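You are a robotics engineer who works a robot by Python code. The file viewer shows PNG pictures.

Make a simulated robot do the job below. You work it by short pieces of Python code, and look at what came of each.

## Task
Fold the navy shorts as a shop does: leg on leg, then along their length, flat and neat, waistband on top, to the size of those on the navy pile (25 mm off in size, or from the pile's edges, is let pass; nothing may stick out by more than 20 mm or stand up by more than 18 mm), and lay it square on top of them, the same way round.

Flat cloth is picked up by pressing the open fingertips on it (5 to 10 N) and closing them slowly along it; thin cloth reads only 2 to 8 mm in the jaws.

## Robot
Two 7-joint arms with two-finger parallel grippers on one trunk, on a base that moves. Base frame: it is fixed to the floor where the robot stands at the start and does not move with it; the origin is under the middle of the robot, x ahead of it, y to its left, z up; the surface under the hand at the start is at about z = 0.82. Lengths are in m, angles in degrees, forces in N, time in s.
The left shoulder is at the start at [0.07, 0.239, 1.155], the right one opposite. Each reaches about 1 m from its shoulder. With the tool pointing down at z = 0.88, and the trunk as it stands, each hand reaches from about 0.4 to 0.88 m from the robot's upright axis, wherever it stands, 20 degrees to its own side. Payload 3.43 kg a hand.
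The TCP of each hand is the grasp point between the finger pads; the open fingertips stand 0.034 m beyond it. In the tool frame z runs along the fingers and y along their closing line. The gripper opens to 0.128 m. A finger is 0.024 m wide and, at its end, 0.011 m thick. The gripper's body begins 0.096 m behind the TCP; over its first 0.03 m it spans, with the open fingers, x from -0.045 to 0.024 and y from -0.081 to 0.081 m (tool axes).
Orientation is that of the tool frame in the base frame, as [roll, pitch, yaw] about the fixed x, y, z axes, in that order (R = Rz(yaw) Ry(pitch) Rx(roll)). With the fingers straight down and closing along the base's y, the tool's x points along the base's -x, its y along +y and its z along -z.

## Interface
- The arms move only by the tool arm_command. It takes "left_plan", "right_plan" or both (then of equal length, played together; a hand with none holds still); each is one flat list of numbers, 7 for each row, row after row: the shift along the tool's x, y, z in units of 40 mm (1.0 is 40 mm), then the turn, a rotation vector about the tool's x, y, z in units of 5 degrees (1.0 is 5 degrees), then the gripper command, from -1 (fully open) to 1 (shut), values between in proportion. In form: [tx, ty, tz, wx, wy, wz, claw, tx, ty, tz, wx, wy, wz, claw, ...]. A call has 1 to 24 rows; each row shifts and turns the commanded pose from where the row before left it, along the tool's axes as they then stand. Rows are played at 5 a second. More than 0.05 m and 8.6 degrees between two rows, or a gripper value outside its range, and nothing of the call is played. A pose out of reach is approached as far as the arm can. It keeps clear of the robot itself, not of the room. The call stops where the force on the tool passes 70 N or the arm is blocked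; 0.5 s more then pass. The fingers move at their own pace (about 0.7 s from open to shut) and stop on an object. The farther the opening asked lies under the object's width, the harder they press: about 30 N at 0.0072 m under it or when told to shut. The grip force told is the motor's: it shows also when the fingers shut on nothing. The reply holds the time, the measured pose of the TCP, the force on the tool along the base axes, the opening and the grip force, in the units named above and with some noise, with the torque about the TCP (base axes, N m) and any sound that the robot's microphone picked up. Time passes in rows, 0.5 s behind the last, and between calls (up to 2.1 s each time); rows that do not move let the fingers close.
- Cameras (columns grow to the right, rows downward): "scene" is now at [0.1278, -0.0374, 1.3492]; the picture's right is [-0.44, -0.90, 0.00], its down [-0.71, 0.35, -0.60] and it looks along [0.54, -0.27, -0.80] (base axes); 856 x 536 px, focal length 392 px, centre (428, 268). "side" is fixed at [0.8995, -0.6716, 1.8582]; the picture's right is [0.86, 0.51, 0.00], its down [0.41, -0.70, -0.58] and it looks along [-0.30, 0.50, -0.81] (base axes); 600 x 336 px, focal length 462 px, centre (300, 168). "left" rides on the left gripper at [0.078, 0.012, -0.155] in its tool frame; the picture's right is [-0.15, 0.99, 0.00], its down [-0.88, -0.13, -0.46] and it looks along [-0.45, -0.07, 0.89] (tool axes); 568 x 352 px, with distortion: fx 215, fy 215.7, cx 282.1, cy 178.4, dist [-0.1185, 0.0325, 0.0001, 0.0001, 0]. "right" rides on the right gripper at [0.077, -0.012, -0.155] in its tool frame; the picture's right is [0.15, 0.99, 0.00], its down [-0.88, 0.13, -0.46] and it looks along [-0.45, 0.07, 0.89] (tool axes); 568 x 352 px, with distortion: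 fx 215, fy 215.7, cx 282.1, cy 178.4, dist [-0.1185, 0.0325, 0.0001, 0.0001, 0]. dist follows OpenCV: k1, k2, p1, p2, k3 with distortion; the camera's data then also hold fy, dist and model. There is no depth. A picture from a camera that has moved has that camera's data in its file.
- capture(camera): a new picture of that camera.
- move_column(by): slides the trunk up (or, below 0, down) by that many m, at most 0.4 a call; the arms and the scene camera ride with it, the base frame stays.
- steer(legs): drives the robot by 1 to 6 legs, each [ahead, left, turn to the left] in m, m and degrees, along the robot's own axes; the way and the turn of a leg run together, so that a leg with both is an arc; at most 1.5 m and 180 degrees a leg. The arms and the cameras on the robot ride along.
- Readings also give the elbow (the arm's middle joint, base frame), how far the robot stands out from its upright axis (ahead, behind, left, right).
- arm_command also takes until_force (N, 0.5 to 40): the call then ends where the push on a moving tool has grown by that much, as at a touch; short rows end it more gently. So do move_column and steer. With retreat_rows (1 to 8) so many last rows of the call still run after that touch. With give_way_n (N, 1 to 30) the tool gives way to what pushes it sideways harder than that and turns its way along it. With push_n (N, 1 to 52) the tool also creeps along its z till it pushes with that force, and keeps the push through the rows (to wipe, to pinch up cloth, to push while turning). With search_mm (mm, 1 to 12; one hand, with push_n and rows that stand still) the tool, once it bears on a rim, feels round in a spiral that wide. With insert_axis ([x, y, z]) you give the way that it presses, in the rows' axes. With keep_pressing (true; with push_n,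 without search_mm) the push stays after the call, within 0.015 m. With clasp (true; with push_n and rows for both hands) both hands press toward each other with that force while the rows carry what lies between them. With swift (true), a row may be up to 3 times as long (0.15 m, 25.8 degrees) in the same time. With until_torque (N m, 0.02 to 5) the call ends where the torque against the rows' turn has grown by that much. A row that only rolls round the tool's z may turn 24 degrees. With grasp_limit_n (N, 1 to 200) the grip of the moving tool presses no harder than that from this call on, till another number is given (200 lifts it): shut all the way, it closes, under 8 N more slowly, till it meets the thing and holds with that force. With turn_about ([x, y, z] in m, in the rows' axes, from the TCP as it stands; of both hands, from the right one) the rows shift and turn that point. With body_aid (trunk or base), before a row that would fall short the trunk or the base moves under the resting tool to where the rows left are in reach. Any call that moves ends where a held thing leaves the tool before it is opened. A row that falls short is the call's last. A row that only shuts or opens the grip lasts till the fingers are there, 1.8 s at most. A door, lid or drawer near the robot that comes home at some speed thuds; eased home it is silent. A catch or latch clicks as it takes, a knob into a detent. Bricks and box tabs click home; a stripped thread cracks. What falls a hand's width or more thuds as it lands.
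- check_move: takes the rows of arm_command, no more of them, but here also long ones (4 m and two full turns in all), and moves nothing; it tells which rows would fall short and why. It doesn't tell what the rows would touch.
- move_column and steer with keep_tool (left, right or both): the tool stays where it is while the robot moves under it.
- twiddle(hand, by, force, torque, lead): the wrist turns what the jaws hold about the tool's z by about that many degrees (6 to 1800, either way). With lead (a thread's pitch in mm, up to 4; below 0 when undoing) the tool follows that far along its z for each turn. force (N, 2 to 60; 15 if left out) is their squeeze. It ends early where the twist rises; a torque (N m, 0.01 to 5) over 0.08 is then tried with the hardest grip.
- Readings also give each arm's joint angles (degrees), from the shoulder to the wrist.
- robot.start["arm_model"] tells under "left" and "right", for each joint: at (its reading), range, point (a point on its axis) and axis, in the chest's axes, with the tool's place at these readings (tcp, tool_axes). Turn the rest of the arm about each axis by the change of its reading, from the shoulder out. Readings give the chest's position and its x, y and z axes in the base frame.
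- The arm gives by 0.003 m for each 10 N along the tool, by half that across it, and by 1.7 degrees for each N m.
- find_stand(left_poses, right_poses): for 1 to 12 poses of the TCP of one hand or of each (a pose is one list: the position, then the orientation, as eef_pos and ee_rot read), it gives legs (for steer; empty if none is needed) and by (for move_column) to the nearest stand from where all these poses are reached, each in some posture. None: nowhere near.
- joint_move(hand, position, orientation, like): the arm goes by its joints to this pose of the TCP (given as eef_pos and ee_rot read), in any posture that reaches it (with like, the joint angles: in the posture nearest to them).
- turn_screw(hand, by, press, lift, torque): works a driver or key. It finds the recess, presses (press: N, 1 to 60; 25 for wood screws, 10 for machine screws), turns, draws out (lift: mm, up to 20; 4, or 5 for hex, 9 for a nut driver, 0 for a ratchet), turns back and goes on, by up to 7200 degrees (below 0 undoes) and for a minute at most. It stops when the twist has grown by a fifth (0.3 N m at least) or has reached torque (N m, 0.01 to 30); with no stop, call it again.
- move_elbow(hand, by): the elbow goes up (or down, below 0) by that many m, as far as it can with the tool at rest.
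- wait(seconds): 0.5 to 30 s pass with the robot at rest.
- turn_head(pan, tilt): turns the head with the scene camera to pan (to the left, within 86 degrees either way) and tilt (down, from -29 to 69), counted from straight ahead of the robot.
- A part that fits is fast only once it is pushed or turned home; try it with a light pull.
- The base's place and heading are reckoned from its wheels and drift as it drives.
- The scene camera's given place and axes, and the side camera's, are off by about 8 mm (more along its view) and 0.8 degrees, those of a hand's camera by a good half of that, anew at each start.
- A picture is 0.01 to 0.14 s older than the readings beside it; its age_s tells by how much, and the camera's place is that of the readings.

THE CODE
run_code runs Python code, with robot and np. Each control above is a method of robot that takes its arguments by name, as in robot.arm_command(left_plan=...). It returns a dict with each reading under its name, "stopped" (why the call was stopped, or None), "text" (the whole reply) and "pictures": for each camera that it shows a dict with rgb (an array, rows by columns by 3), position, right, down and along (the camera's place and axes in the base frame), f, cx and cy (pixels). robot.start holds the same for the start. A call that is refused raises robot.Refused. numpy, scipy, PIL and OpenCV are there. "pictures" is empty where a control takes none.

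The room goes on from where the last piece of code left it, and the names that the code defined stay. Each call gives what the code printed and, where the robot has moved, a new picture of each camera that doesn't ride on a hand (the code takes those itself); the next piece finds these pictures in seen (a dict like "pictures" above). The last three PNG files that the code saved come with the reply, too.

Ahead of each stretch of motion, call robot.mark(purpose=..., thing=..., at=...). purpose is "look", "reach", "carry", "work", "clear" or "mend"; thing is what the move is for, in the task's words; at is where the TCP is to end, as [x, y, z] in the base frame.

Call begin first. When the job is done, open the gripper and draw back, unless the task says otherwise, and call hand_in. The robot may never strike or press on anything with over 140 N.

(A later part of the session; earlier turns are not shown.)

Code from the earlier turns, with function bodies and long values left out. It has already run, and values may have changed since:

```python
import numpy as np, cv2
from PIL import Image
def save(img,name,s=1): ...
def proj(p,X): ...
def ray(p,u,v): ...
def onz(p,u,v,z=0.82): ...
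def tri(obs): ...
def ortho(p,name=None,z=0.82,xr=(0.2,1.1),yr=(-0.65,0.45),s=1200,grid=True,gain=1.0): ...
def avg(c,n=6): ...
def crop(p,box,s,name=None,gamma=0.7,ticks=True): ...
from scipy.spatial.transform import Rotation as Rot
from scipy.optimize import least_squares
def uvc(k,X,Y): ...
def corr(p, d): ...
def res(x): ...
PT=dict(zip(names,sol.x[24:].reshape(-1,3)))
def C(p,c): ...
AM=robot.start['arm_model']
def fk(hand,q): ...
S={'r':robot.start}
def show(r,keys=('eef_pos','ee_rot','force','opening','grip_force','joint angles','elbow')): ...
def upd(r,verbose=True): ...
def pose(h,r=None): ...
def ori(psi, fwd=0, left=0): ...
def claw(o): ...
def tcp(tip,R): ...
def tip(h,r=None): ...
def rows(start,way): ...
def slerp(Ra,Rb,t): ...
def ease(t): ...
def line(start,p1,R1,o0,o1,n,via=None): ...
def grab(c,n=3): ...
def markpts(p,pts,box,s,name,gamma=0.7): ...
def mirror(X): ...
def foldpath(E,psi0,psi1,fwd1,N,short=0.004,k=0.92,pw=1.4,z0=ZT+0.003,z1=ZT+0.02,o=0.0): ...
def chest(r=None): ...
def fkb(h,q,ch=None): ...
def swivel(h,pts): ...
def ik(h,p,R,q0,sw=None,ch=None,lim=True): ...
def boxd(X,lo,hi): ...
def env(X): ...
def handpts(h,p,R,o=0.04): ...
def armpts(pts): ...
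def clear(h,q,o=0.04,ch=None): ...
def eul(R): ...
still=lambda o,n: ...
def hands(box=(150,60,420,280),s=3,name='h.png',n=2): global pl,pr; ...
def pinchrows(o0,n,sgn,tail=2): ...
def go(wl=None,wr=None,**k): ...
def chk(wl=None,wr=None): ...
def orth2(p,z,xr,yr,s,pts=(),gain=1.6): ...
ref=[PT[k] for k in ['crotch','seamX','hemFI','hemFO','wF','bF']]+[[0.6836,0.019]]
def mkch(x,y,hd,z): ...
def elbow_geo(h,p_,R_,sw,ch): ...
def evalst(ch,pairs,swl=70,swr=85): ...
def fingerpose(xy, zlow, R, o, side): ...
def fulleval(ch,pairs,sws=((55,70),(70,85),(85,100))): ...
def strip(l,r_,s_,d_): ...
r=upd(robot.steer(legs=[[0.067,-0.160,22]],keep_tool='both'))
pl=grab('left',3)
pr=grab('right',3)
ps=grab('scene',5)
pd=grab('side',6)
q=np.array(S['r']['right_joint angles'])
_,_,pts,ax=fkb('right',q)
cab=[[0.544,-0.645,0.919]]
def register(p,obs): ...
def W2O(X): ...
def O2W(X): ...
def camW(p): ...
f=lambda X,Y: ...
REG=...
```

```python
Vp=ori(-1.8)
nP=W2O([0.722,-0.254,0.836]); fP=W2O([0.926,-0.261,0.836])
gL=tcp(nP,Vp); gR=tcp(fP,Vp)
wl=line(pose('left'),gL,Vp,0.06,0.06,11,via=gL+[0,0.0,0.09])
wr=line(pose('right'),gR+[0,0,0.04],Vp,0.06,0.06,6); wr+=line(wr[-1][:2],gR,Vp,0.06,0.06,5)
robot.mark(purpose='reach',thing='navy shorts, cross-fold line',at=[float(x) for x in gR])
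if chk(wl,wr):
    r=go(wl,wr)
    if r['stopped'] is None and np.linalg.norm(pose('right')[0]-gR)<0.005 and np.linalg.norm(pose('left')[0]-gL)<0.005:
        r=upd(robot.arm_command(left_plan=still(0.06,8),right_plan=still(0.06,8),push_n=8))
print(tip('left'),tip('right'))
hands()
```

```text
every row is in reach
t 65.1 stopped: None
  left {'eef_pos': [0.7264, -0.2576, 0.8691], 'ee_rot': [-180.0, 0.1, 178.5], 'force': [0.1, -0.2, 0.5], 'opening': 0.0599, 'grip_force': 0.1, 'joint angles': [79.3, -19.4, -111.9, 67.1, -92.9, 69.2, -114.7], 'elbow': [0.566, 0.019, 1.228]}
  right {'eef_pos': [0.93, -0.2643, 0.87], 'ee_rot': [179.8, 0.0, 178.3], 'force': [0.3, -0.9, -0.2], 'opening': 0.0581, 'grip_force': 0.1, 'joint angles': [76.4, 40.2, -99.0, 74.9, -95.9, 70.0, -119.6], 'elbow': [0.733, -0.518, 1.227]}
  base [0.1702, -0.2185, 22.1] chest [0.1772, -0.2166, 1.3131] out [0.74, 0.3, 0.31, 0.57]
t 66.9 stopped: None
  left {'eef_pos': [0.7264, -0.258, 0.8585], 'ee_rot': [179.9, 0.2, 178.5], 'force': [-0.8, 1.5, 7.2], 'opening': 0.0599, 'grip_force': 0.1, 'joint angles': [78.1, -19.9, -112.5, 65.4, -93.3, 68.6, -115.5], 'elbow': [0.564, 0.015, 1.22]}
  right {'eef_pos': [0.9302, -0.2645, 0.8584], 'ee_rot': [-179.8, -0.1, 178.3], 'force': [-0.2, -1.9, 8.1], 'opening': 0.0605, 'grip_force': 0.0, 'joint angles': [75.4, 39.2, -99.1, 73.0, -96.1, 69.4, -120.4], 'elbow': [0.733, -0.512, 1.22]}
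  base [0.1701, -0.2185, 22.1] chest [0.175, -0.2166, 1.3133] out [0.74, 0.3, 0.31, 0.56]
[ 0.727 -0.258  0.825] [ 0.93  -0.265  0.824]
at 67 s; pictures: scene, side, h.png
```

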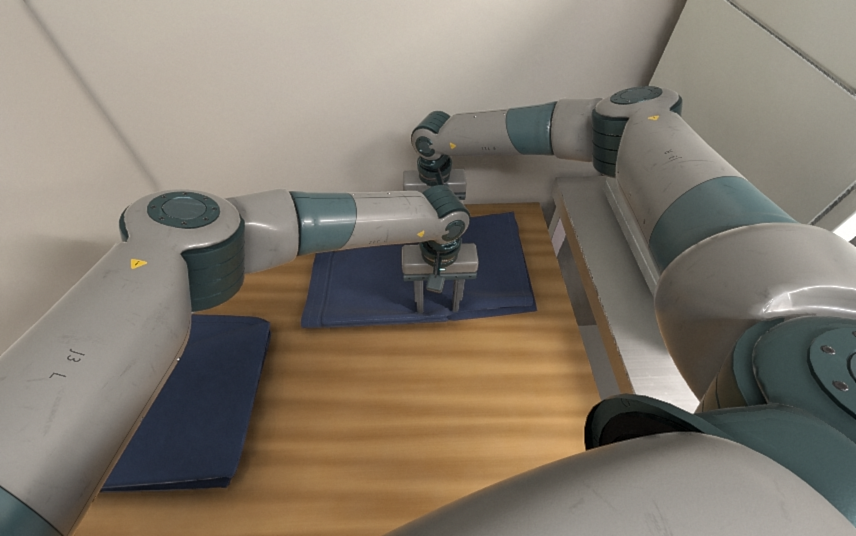

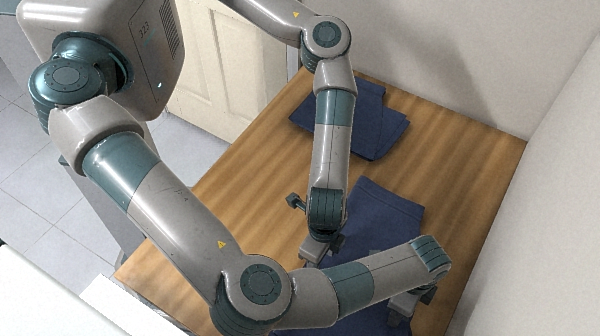

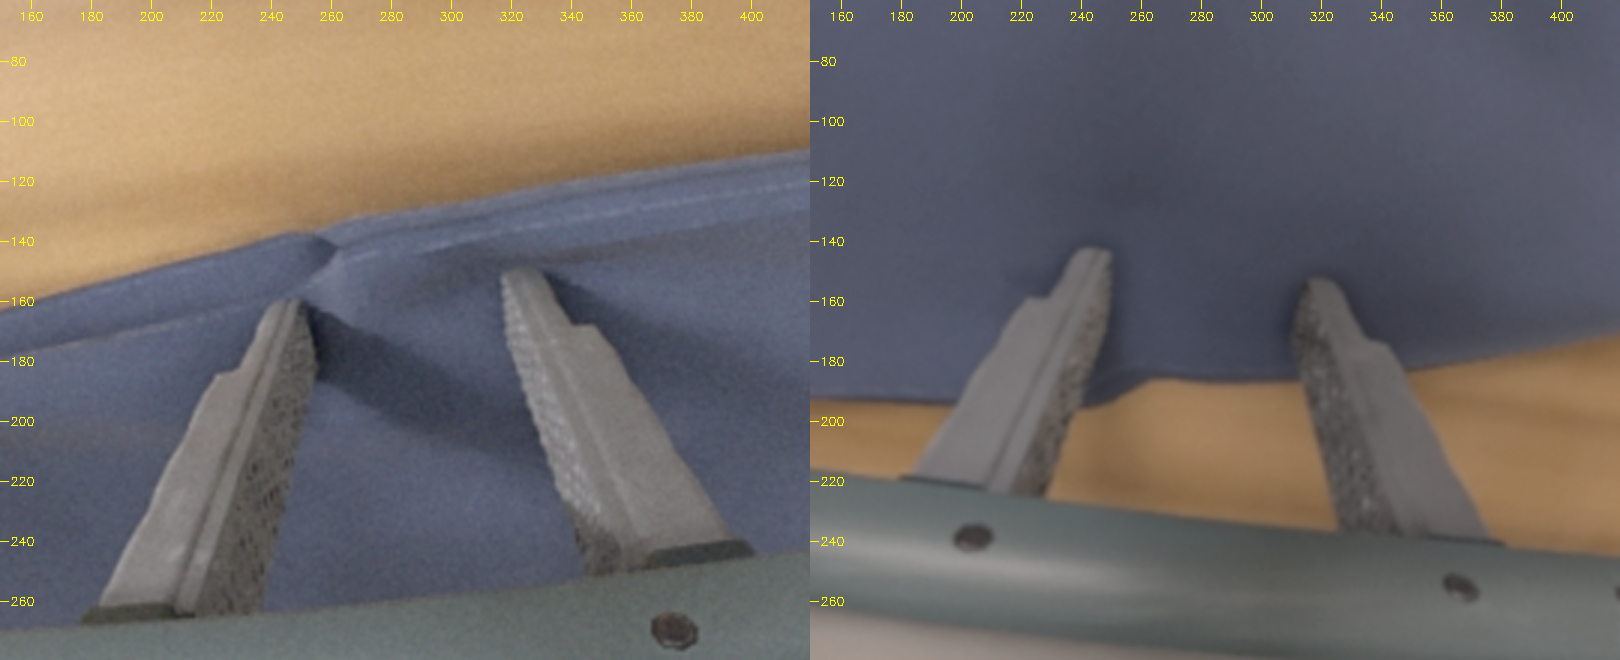

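```python
robot.mark(purpose='work',thing='pinch the navy shorts at the cross-fold line',at=[float(x) for x in pose('right')[0]])
r=upd(robot.arm_command(left_plan=pinchrows(0.06,14,0,4),right_plan=pinchrows(0.06,14,0,4),push_n=8))
hands((60,0,520,290),2)
```

```text
t 78.1 stopped: None
  left {'eef_pos': [0.7268, -0.259, 0.8584], 'ee_rot': [179.9, 0.4, 178.3], 'force': [0.8, -0.7, 8.1], 'opening': 0.0079, 'grip_force': 16.7, 'joint angles': [78.1, -20.0, -112.6, 65.3, -93.5, 68.6, -115.5], 'elbow': [0.564, 0.014, 1.22]}
  right {'eef_pos': [0.9299, -0.2636, 0.8593], 'ee_rot': [179.9, 0.0, 178.1], 'force': [-0.1, 0.8, 8.3], 'opening': 0.0104, 'grip_force': 26.9, 'joint angles': [75.3, 39.4, -98.8, 73.3, -96.2, 69.3, -120.1], 'elbow': [0.732, -0.513, 1.22]}
  base [0.1702, -0.2185, 22.1] chest [0.1751, -0.2164, 1.3132] out [0.74, 0.3, 0.31, 0.57]
at 78 s; pictures: scene, side, h.png
```

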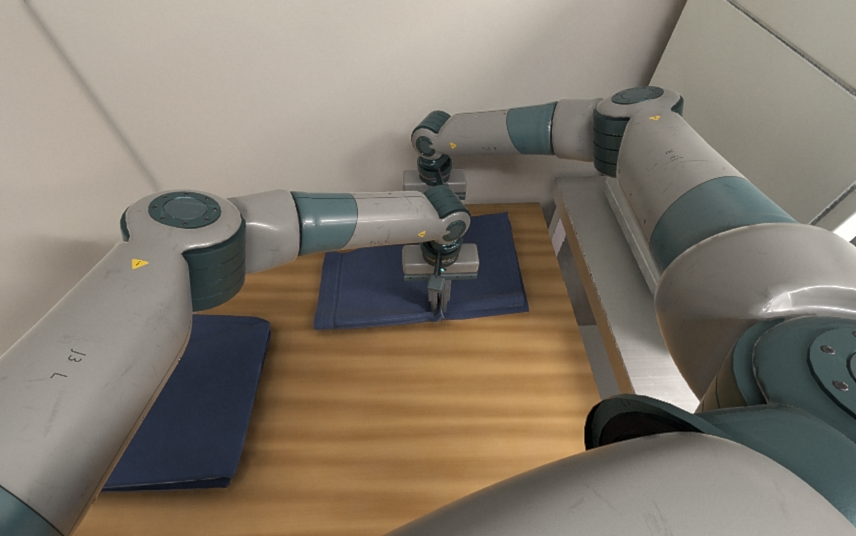

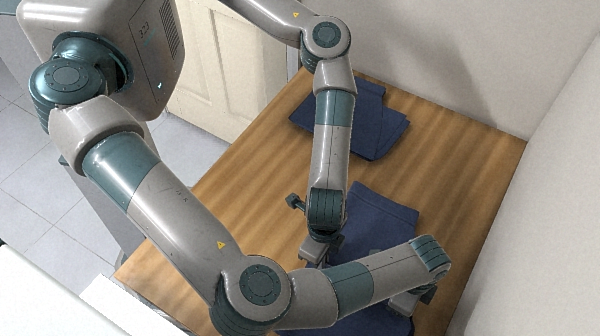

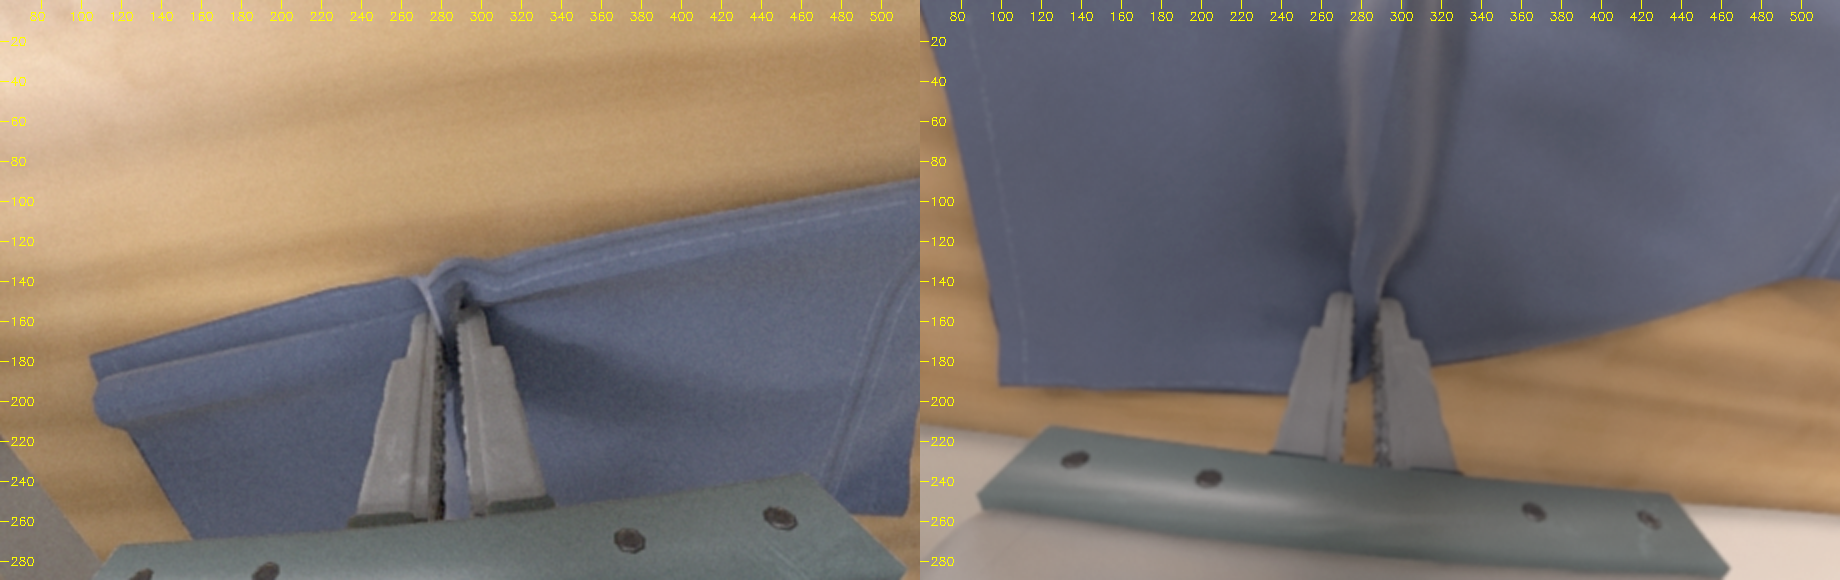

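```python
tN=tip('left'); tF=tip('right'); SEP=tF-tN; SEP[2]=0; print(SEP)
def both(tN_,R_,sep=None):
    sep=SEP if sep is None else sep
    return (tcp(tN_,R_),R_,0),(tcp(np.array(tN_)+sep,R_),R_,0)
def path2(lst):
    w=[both(*a) for a in lst]; return [a for a,b in w],[b for a,b in w]
robot.mark(purpose='work',thing='lift the navy shorts at the cross-fold line so they fold along their length',at=[0.93,-0.2,1.17])
wl,wr=path2([(tN+[0,0.015*t*t,0.11*t],Vp) for t in [0.03,0.12,0.26,0.44,0.63,0.82,1.0]])
if chk(wl,wr): r=go(wl,wr)
hands((60,0,520,290),2)
```

```text
[ 0.203 -0.005  0.   ]
every row is in reach
t 80.1 stopped: None
  left {'eef_pos': [0.7274, -0.2431, 0.9645], 'ee_rot': [179.9, -0.1, 178.4], 'force': [0.9, 0.4, -1.8], 'opening': 0.0076, 'grip_force': 15.4, 'joint angles': [88.0, -15.8, -105.7, 75.2, -88.2, 74.9, -112.8], 'elbow': [0.574, 0.048, 1.291]}
  right {'eef_pos': [0.9293, -0.2496, 0.9643], 'ee_rot': [-179.9, -0.2, 178.1], 'force': [-1.0, -0.3, -1.4], 'opening': 0.0103, 'grip_force': 25.8, 'joint angles': [83.6, 41.5, -96.3, 80.3, -93.2, 78.8, -116.5], 'elbow': [0.738, -0.524, 1.272]}
  base [0.1702, -0.2185, 22.1] chest [0.1772, -0.2164, 1.3131] out [0.75, 0.3, 0.31, 0.58]
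at 80 s; pictures: scene, side, h.png
```

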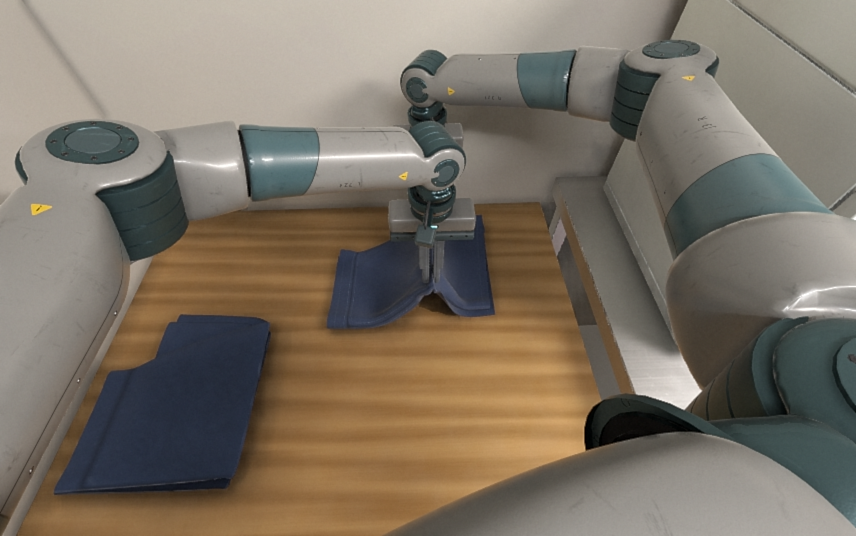

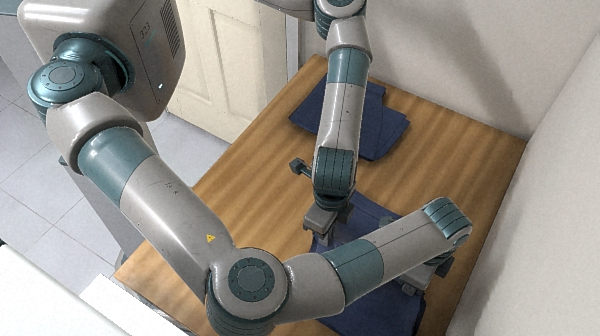

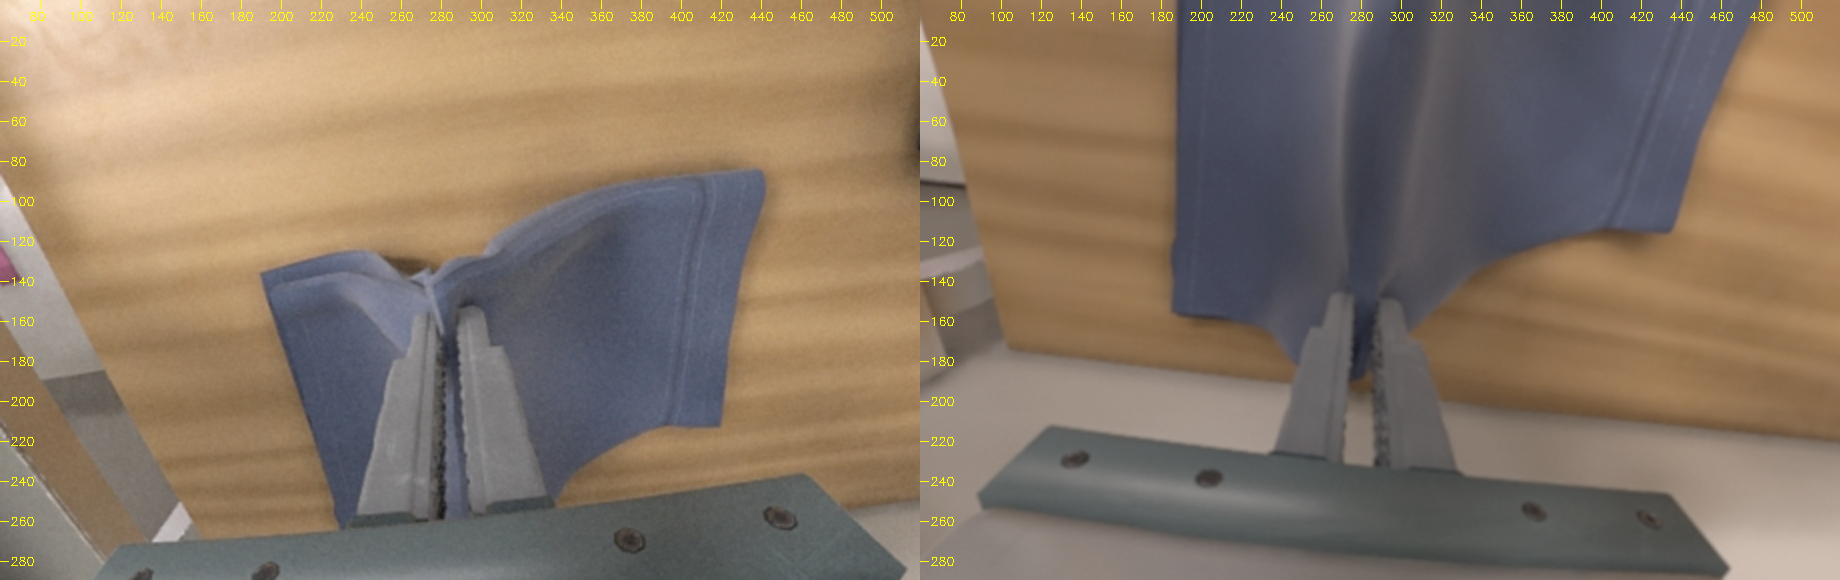

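```python
import time
def aik(h,p_,R_,sw,q0,ch,it=12):
    q=np.array(q0,float); Rm=R_.as_matrix()
    for k in range(it):
        pp,RR,pts,ax=fkb(h,q,ch)
        s0=swivel(h,pts)
        e=np.r_[p_-pp,Rot.from_matrix(Rm@RR.T).as_rotvec()*0.3,np.radians(sw-s0)*0.2]
        if np.linalg.norm(e)<3e-4: break
        J=np.zeros((7,7)); J[:3]=np.cross(ax,pp-pts).T; J[3:6]=ax.T*0.3
        for j in range(4):
            pn=pts.copy(); pn[j+1:]+=np.cross(ax[j],pts[j+1:]-pts[j])*1e-3; J[6,j]=np.radians(swivel(h,pn)-s0)/1e-3*0.2
        dq=np.linalg.solve(J.T@J+1e-5*np.eye(7),J.T@e); dq*=min(1,0.6/np.abs(dq).max()); q+=np.degrees(dq)
    rg=np.array(AM[h]['range']); return q,np.linalg.norm(e),pts,float(np.minimum(q-rg[:,0],rg[:,1]-q).min())
L0=ori(-1,0,30); L1=ori(-1,0,50)
lays=[([0.462,0.345,1.11],L0),([0.462,0.11,0.865],L1)]
out=[]; t0=time.time()
for x in (0.04,0.08,0.12):
  for y in (-0.32,-0.28,-0.24):
    if np.hypot(0.335-x,-0.545-y)<0.345: continue
    for hd in (35,42,50,58):
      for z in (1.315,1.22):
        ch=mkch(x,y,hd,z); row=[]
        for t_,R_ in lays:
            qa,ea,pa,ma=aik('left',tcp(t_,R_),R_,65,[90,0,-115,85,-110,90,-130],ch); qb,eb,pb,mb=aik('right',tcp(np.array(t_)+SEP,R_),R_,80,[75,35,-90,80,-100,40,-90],ch)
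            row+=[ma if ea<1e-3 else -99,mb if eb<1e-3 else -99,abs(qb[5]),(env(armpts(pa))['left'].min()-.06)*300]
        out.append((min(row),x,y,hd,z,np.round(row)))
print(time.time()-t0)
for o in sorted(out,key=lambda o:-o[0])[:16]: print(o)
```

```text
0.4461557865142822
(11.138737827190257, 0.04, -0.28, 42, 1.315, array([18., 26., 59., 14., 11., 39., 17., 63.]))
(9.466426437377166, 0.04, -0.28, 42, 1.22, array([12., 24., 66., 18.,  9., 43., 23., 57.]))
(np.float64(9.39051452021663), 0.08, -0.28, 42, 1.315, array([21., 28., 57.,  9., 12., 21., 20., 58.]))
(8.48748595565111, 0.04, -0.24, 42, 1.22, array([17., 33., 64.,  9.,  8., 39., 23., 54.]))
(8.071136072733363, 0.08, -0.28, 50, 1.22, array([10., 40., 63., 21.,  8., 25., 27., 57.]))
(7.926055699998841, 0.08, -0.28, 42, 1.22, array([15., 26., 64., 14.,  8., 31., 26., 52.]))
(7.057267801843539, 0.04, -0.32, 50, 1.315, array([ 7., 33., 58., 32.,  7., 31., 18., 72.]))
(6.755160466012768, 0.08, -0.28, 35, 1.22, array([18., 11., 68.,  9.,  7., 38., 24., 49.]))
(5.703972856028063, 0.08, -0.28, 50, 1.315, array([16., 42., 56., 17.,  6., 14., 22., 63.]))
(5.438950558877707, 0.04, -0.28, 50, 1.22, array([ 7., 40., 64., 26.,  5., 37., 24., 62.]))
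(5.329863679354595, 0.12, -0.24, 50, 1.22, array([18., 46., 62.,  7.,  5., 15., 32., 50.]))
(np.float64(4.46332331122154), 0.04, -0.24, 42, 1.315, array([23., 34., 57.,  4.,  7., 38., 17., 60.]))
(np.float64(4.3379363409758565), 0.08, -0.24, 42, 1.22, array([20., 34., 63.,  4.,  7., 30., 26., 50.]))
(np.float64(4.086839747323584), 0.08, -0.28, 35, 1.315, array([24., 14., 59.,  4., 11., 30., 18., 54.]))
(3.4317587700348646, 0.08, -0.24, 50, 1.22, array([16., 47., 62., 11.,  3., 26., 27., 54.]))
(2.9523477673973773, 0.04, -0.28, 50, 1.315, array([13., 41., 57., 22.,  3., 30., 18., 68.]))
at 80 s; pictures: none, as the robot has not moved
```

```python
t0=tip('left'); t1=np.array([0.715,-0.185,1.125]); SEP=np.array([0.2035,-0.0055,0])
lst=[]
for i in range(1,12):
    t=0.5*ease(i/11)+0.5*i/11
    lst.append((t0+(t1-t0)*np.array([t*t,t**1.5,t]),Vp))
wl,wr=path2(lst)
if chk(wl,wr): r=go(wl,wr)
hands((60,0,520,290),2)
ps=grab('scene',3); _=crop(ps,(300,120,520,340),5,'a.png',0.6)
```

```text
every row is in reach
t 83.0 stopped: None
  left {'eef_pos': [0.7165, -0.1843, 1.1596], 'ee_rot': [-179.6, -0.2, 177.9], 'force': [1.4, 0.7, -1.7], 'opening': 0.0076, 'grip_force': 15.3, 'joint angles': [103.5, -5.8, -93.3, 85.2, -76.1, 86.2, -114.1], 'elbow': [0.555, 0.1171, 1.411]}
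  right {'eef_pos': [0.9181, -0.1908, 1.1595], 'ee_rot': [-179.9, 0.2, 178.6], 'force': [-0.6, -0.3, -1.4], 'opening': 0.0103, 'grip_force': 25.9, 'joint angles': [99.0, 36.0, -92.0, 80.0, -83.9, 94.3, -112.4], 'elbow': [0.745, -0.485, 1.37]}
  base [0.1702, -0.2185, 22.1] chest [0.1774, -0.2159, 1.3136] out [0.76, 0.3, 0.3, 0.54]
at 84 s; pictures: scene, side, h.png, a.png
```

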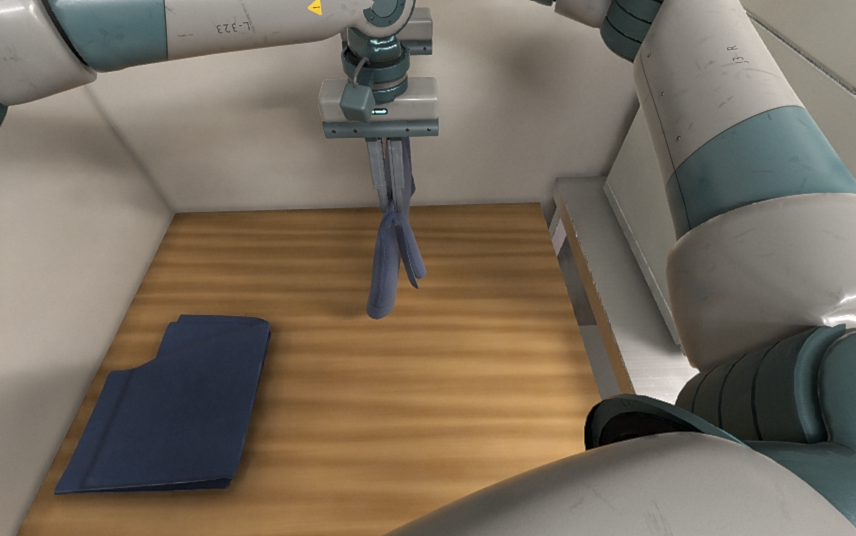

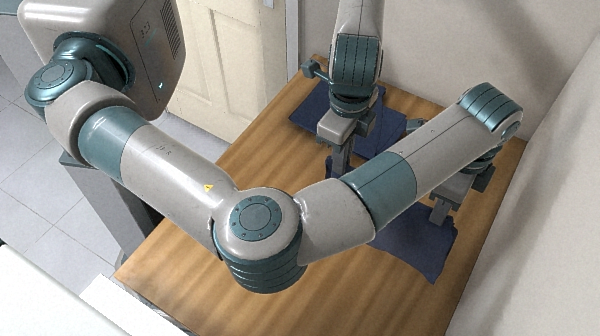

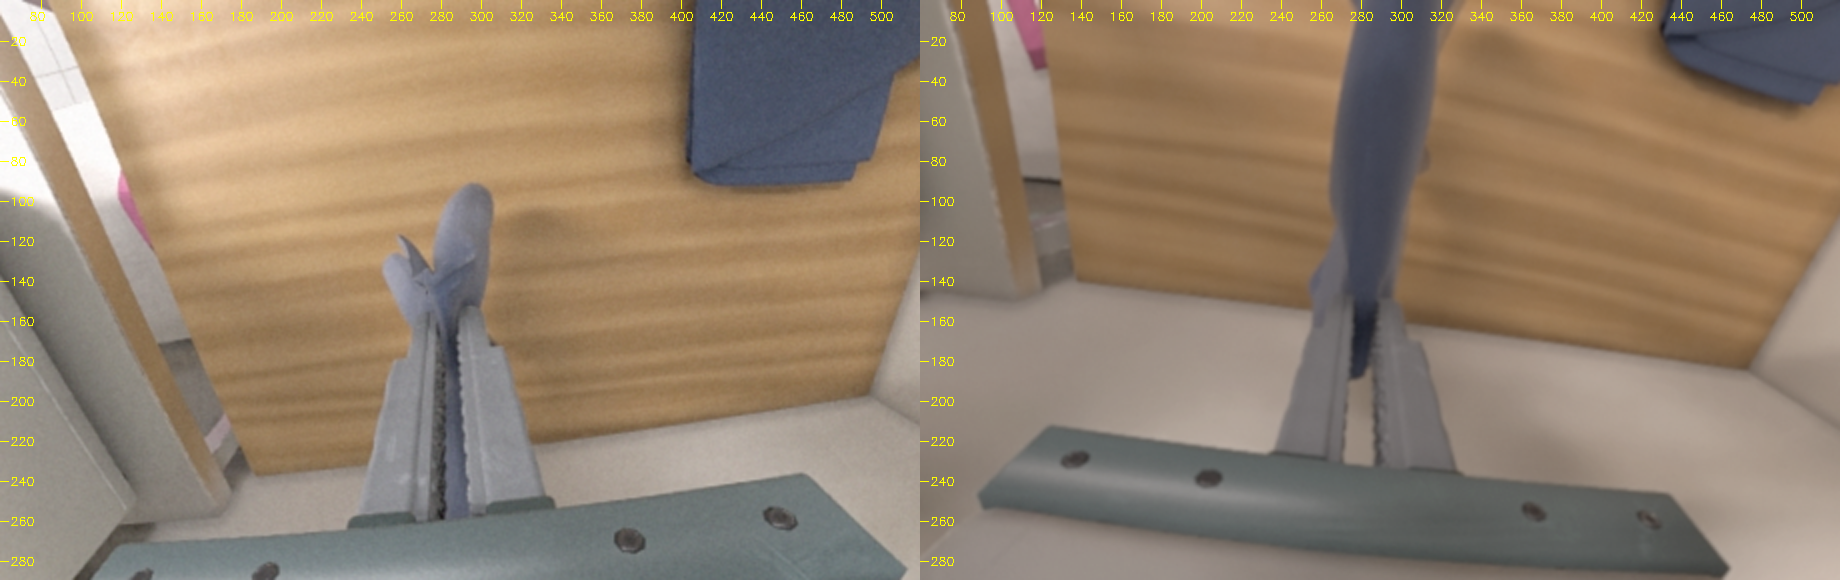

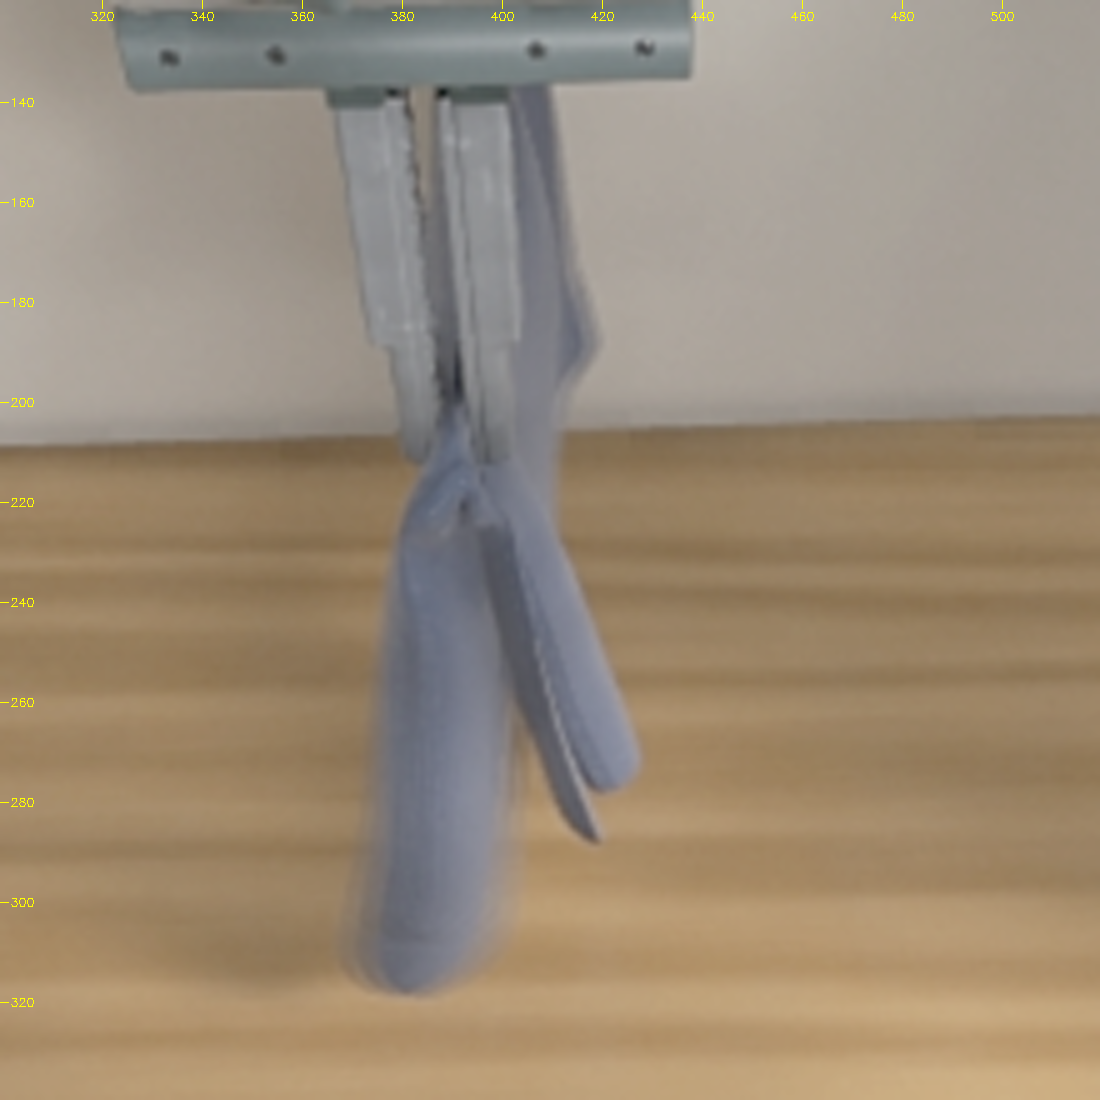

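```python
robot.mark(purpose='carry',thing='folded navy shorts to the navy pile',at=[0.665,0.09,0.885])
r=upd(robot.steer(legs=[[-0.138,0.004,20.9]]))
hands((60,0,520,290),2,n=1)
```

```text
t 87.0 stopped: None
  left {'eef_pos': [0.5478, -0.0605, 1.1592], 'ee_rot': [-179.7, -0.3, -161.0], 'force': [0.7, 0.5, -1.4], 'opening': 0.0074, 'grip_force': 14.5, 'joint angles': [103.5, -5.8, -93.3, 85.2, -76.1, 86.3, -114.2], 'elbow': [0.288, 0.162, 1.411]}
  right {'eef_pos': [0.7381, 0.0068, 1.159], 'ee_rot': [-179.9, 0.2, -160.2], 'force': [-0.5, -1.0, -0.8], 'opening': 0.0099, 'grip_force': 25.4, 'joint angles': [99.0, 36.0, -92.0, 80.0, -83.9, 94.3, -112.4], 'elbow': [0.683, -0.33, 1.37]}
  base [0.0507, -0.2879, 43.2] chest [0.0568, -0.2849, 1.3136] out [0.76, 0.3, 0.3, 0.54]
at 87 s; pictures: scene, side, h.png
```

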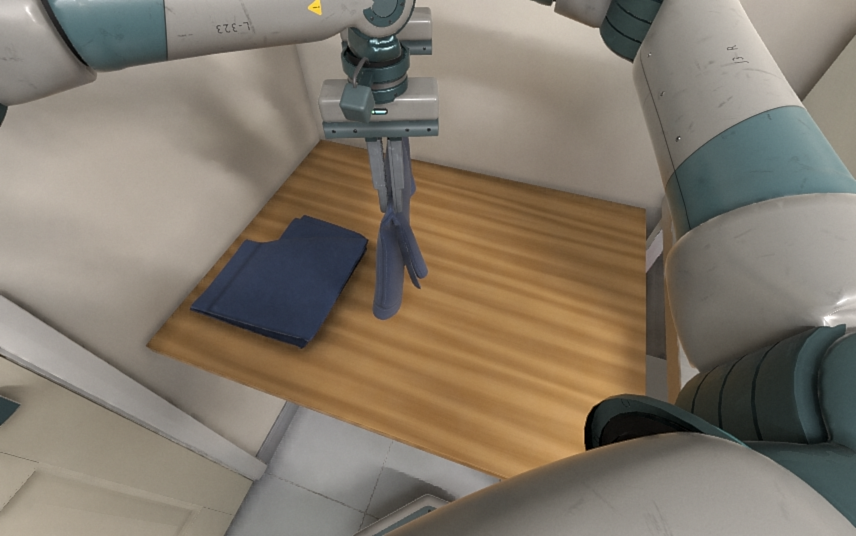

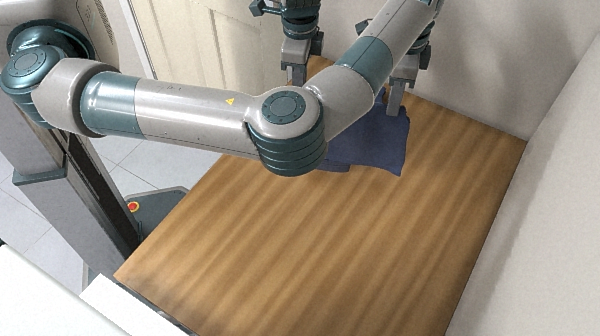

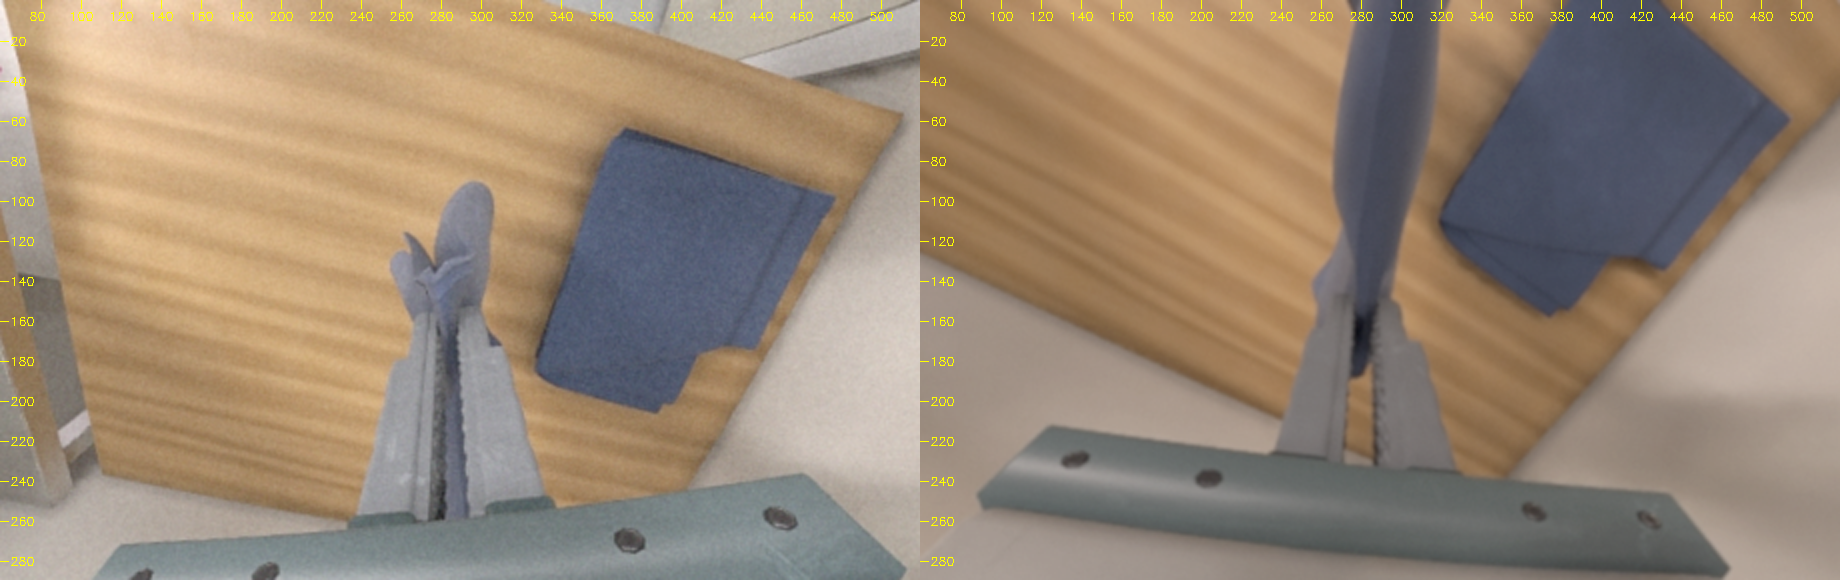

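```python
pl=grab('left',4); pr=grab('right',4); ps=grab('scene',4); pd=grab('side',1)
PS_B,PL_B,PR_B=ps,pl,pr
_=crop(ps,(130,120,450,370),5,'a.png',0.6)
_=crop(pl,(240,40,530,230),5,'b.png',0.6)
_=crop(pr,(240,0,530,200),5,'c.png',0.6)
```

```text
at 90 s; pictures: a.png, b.png, c.png
```

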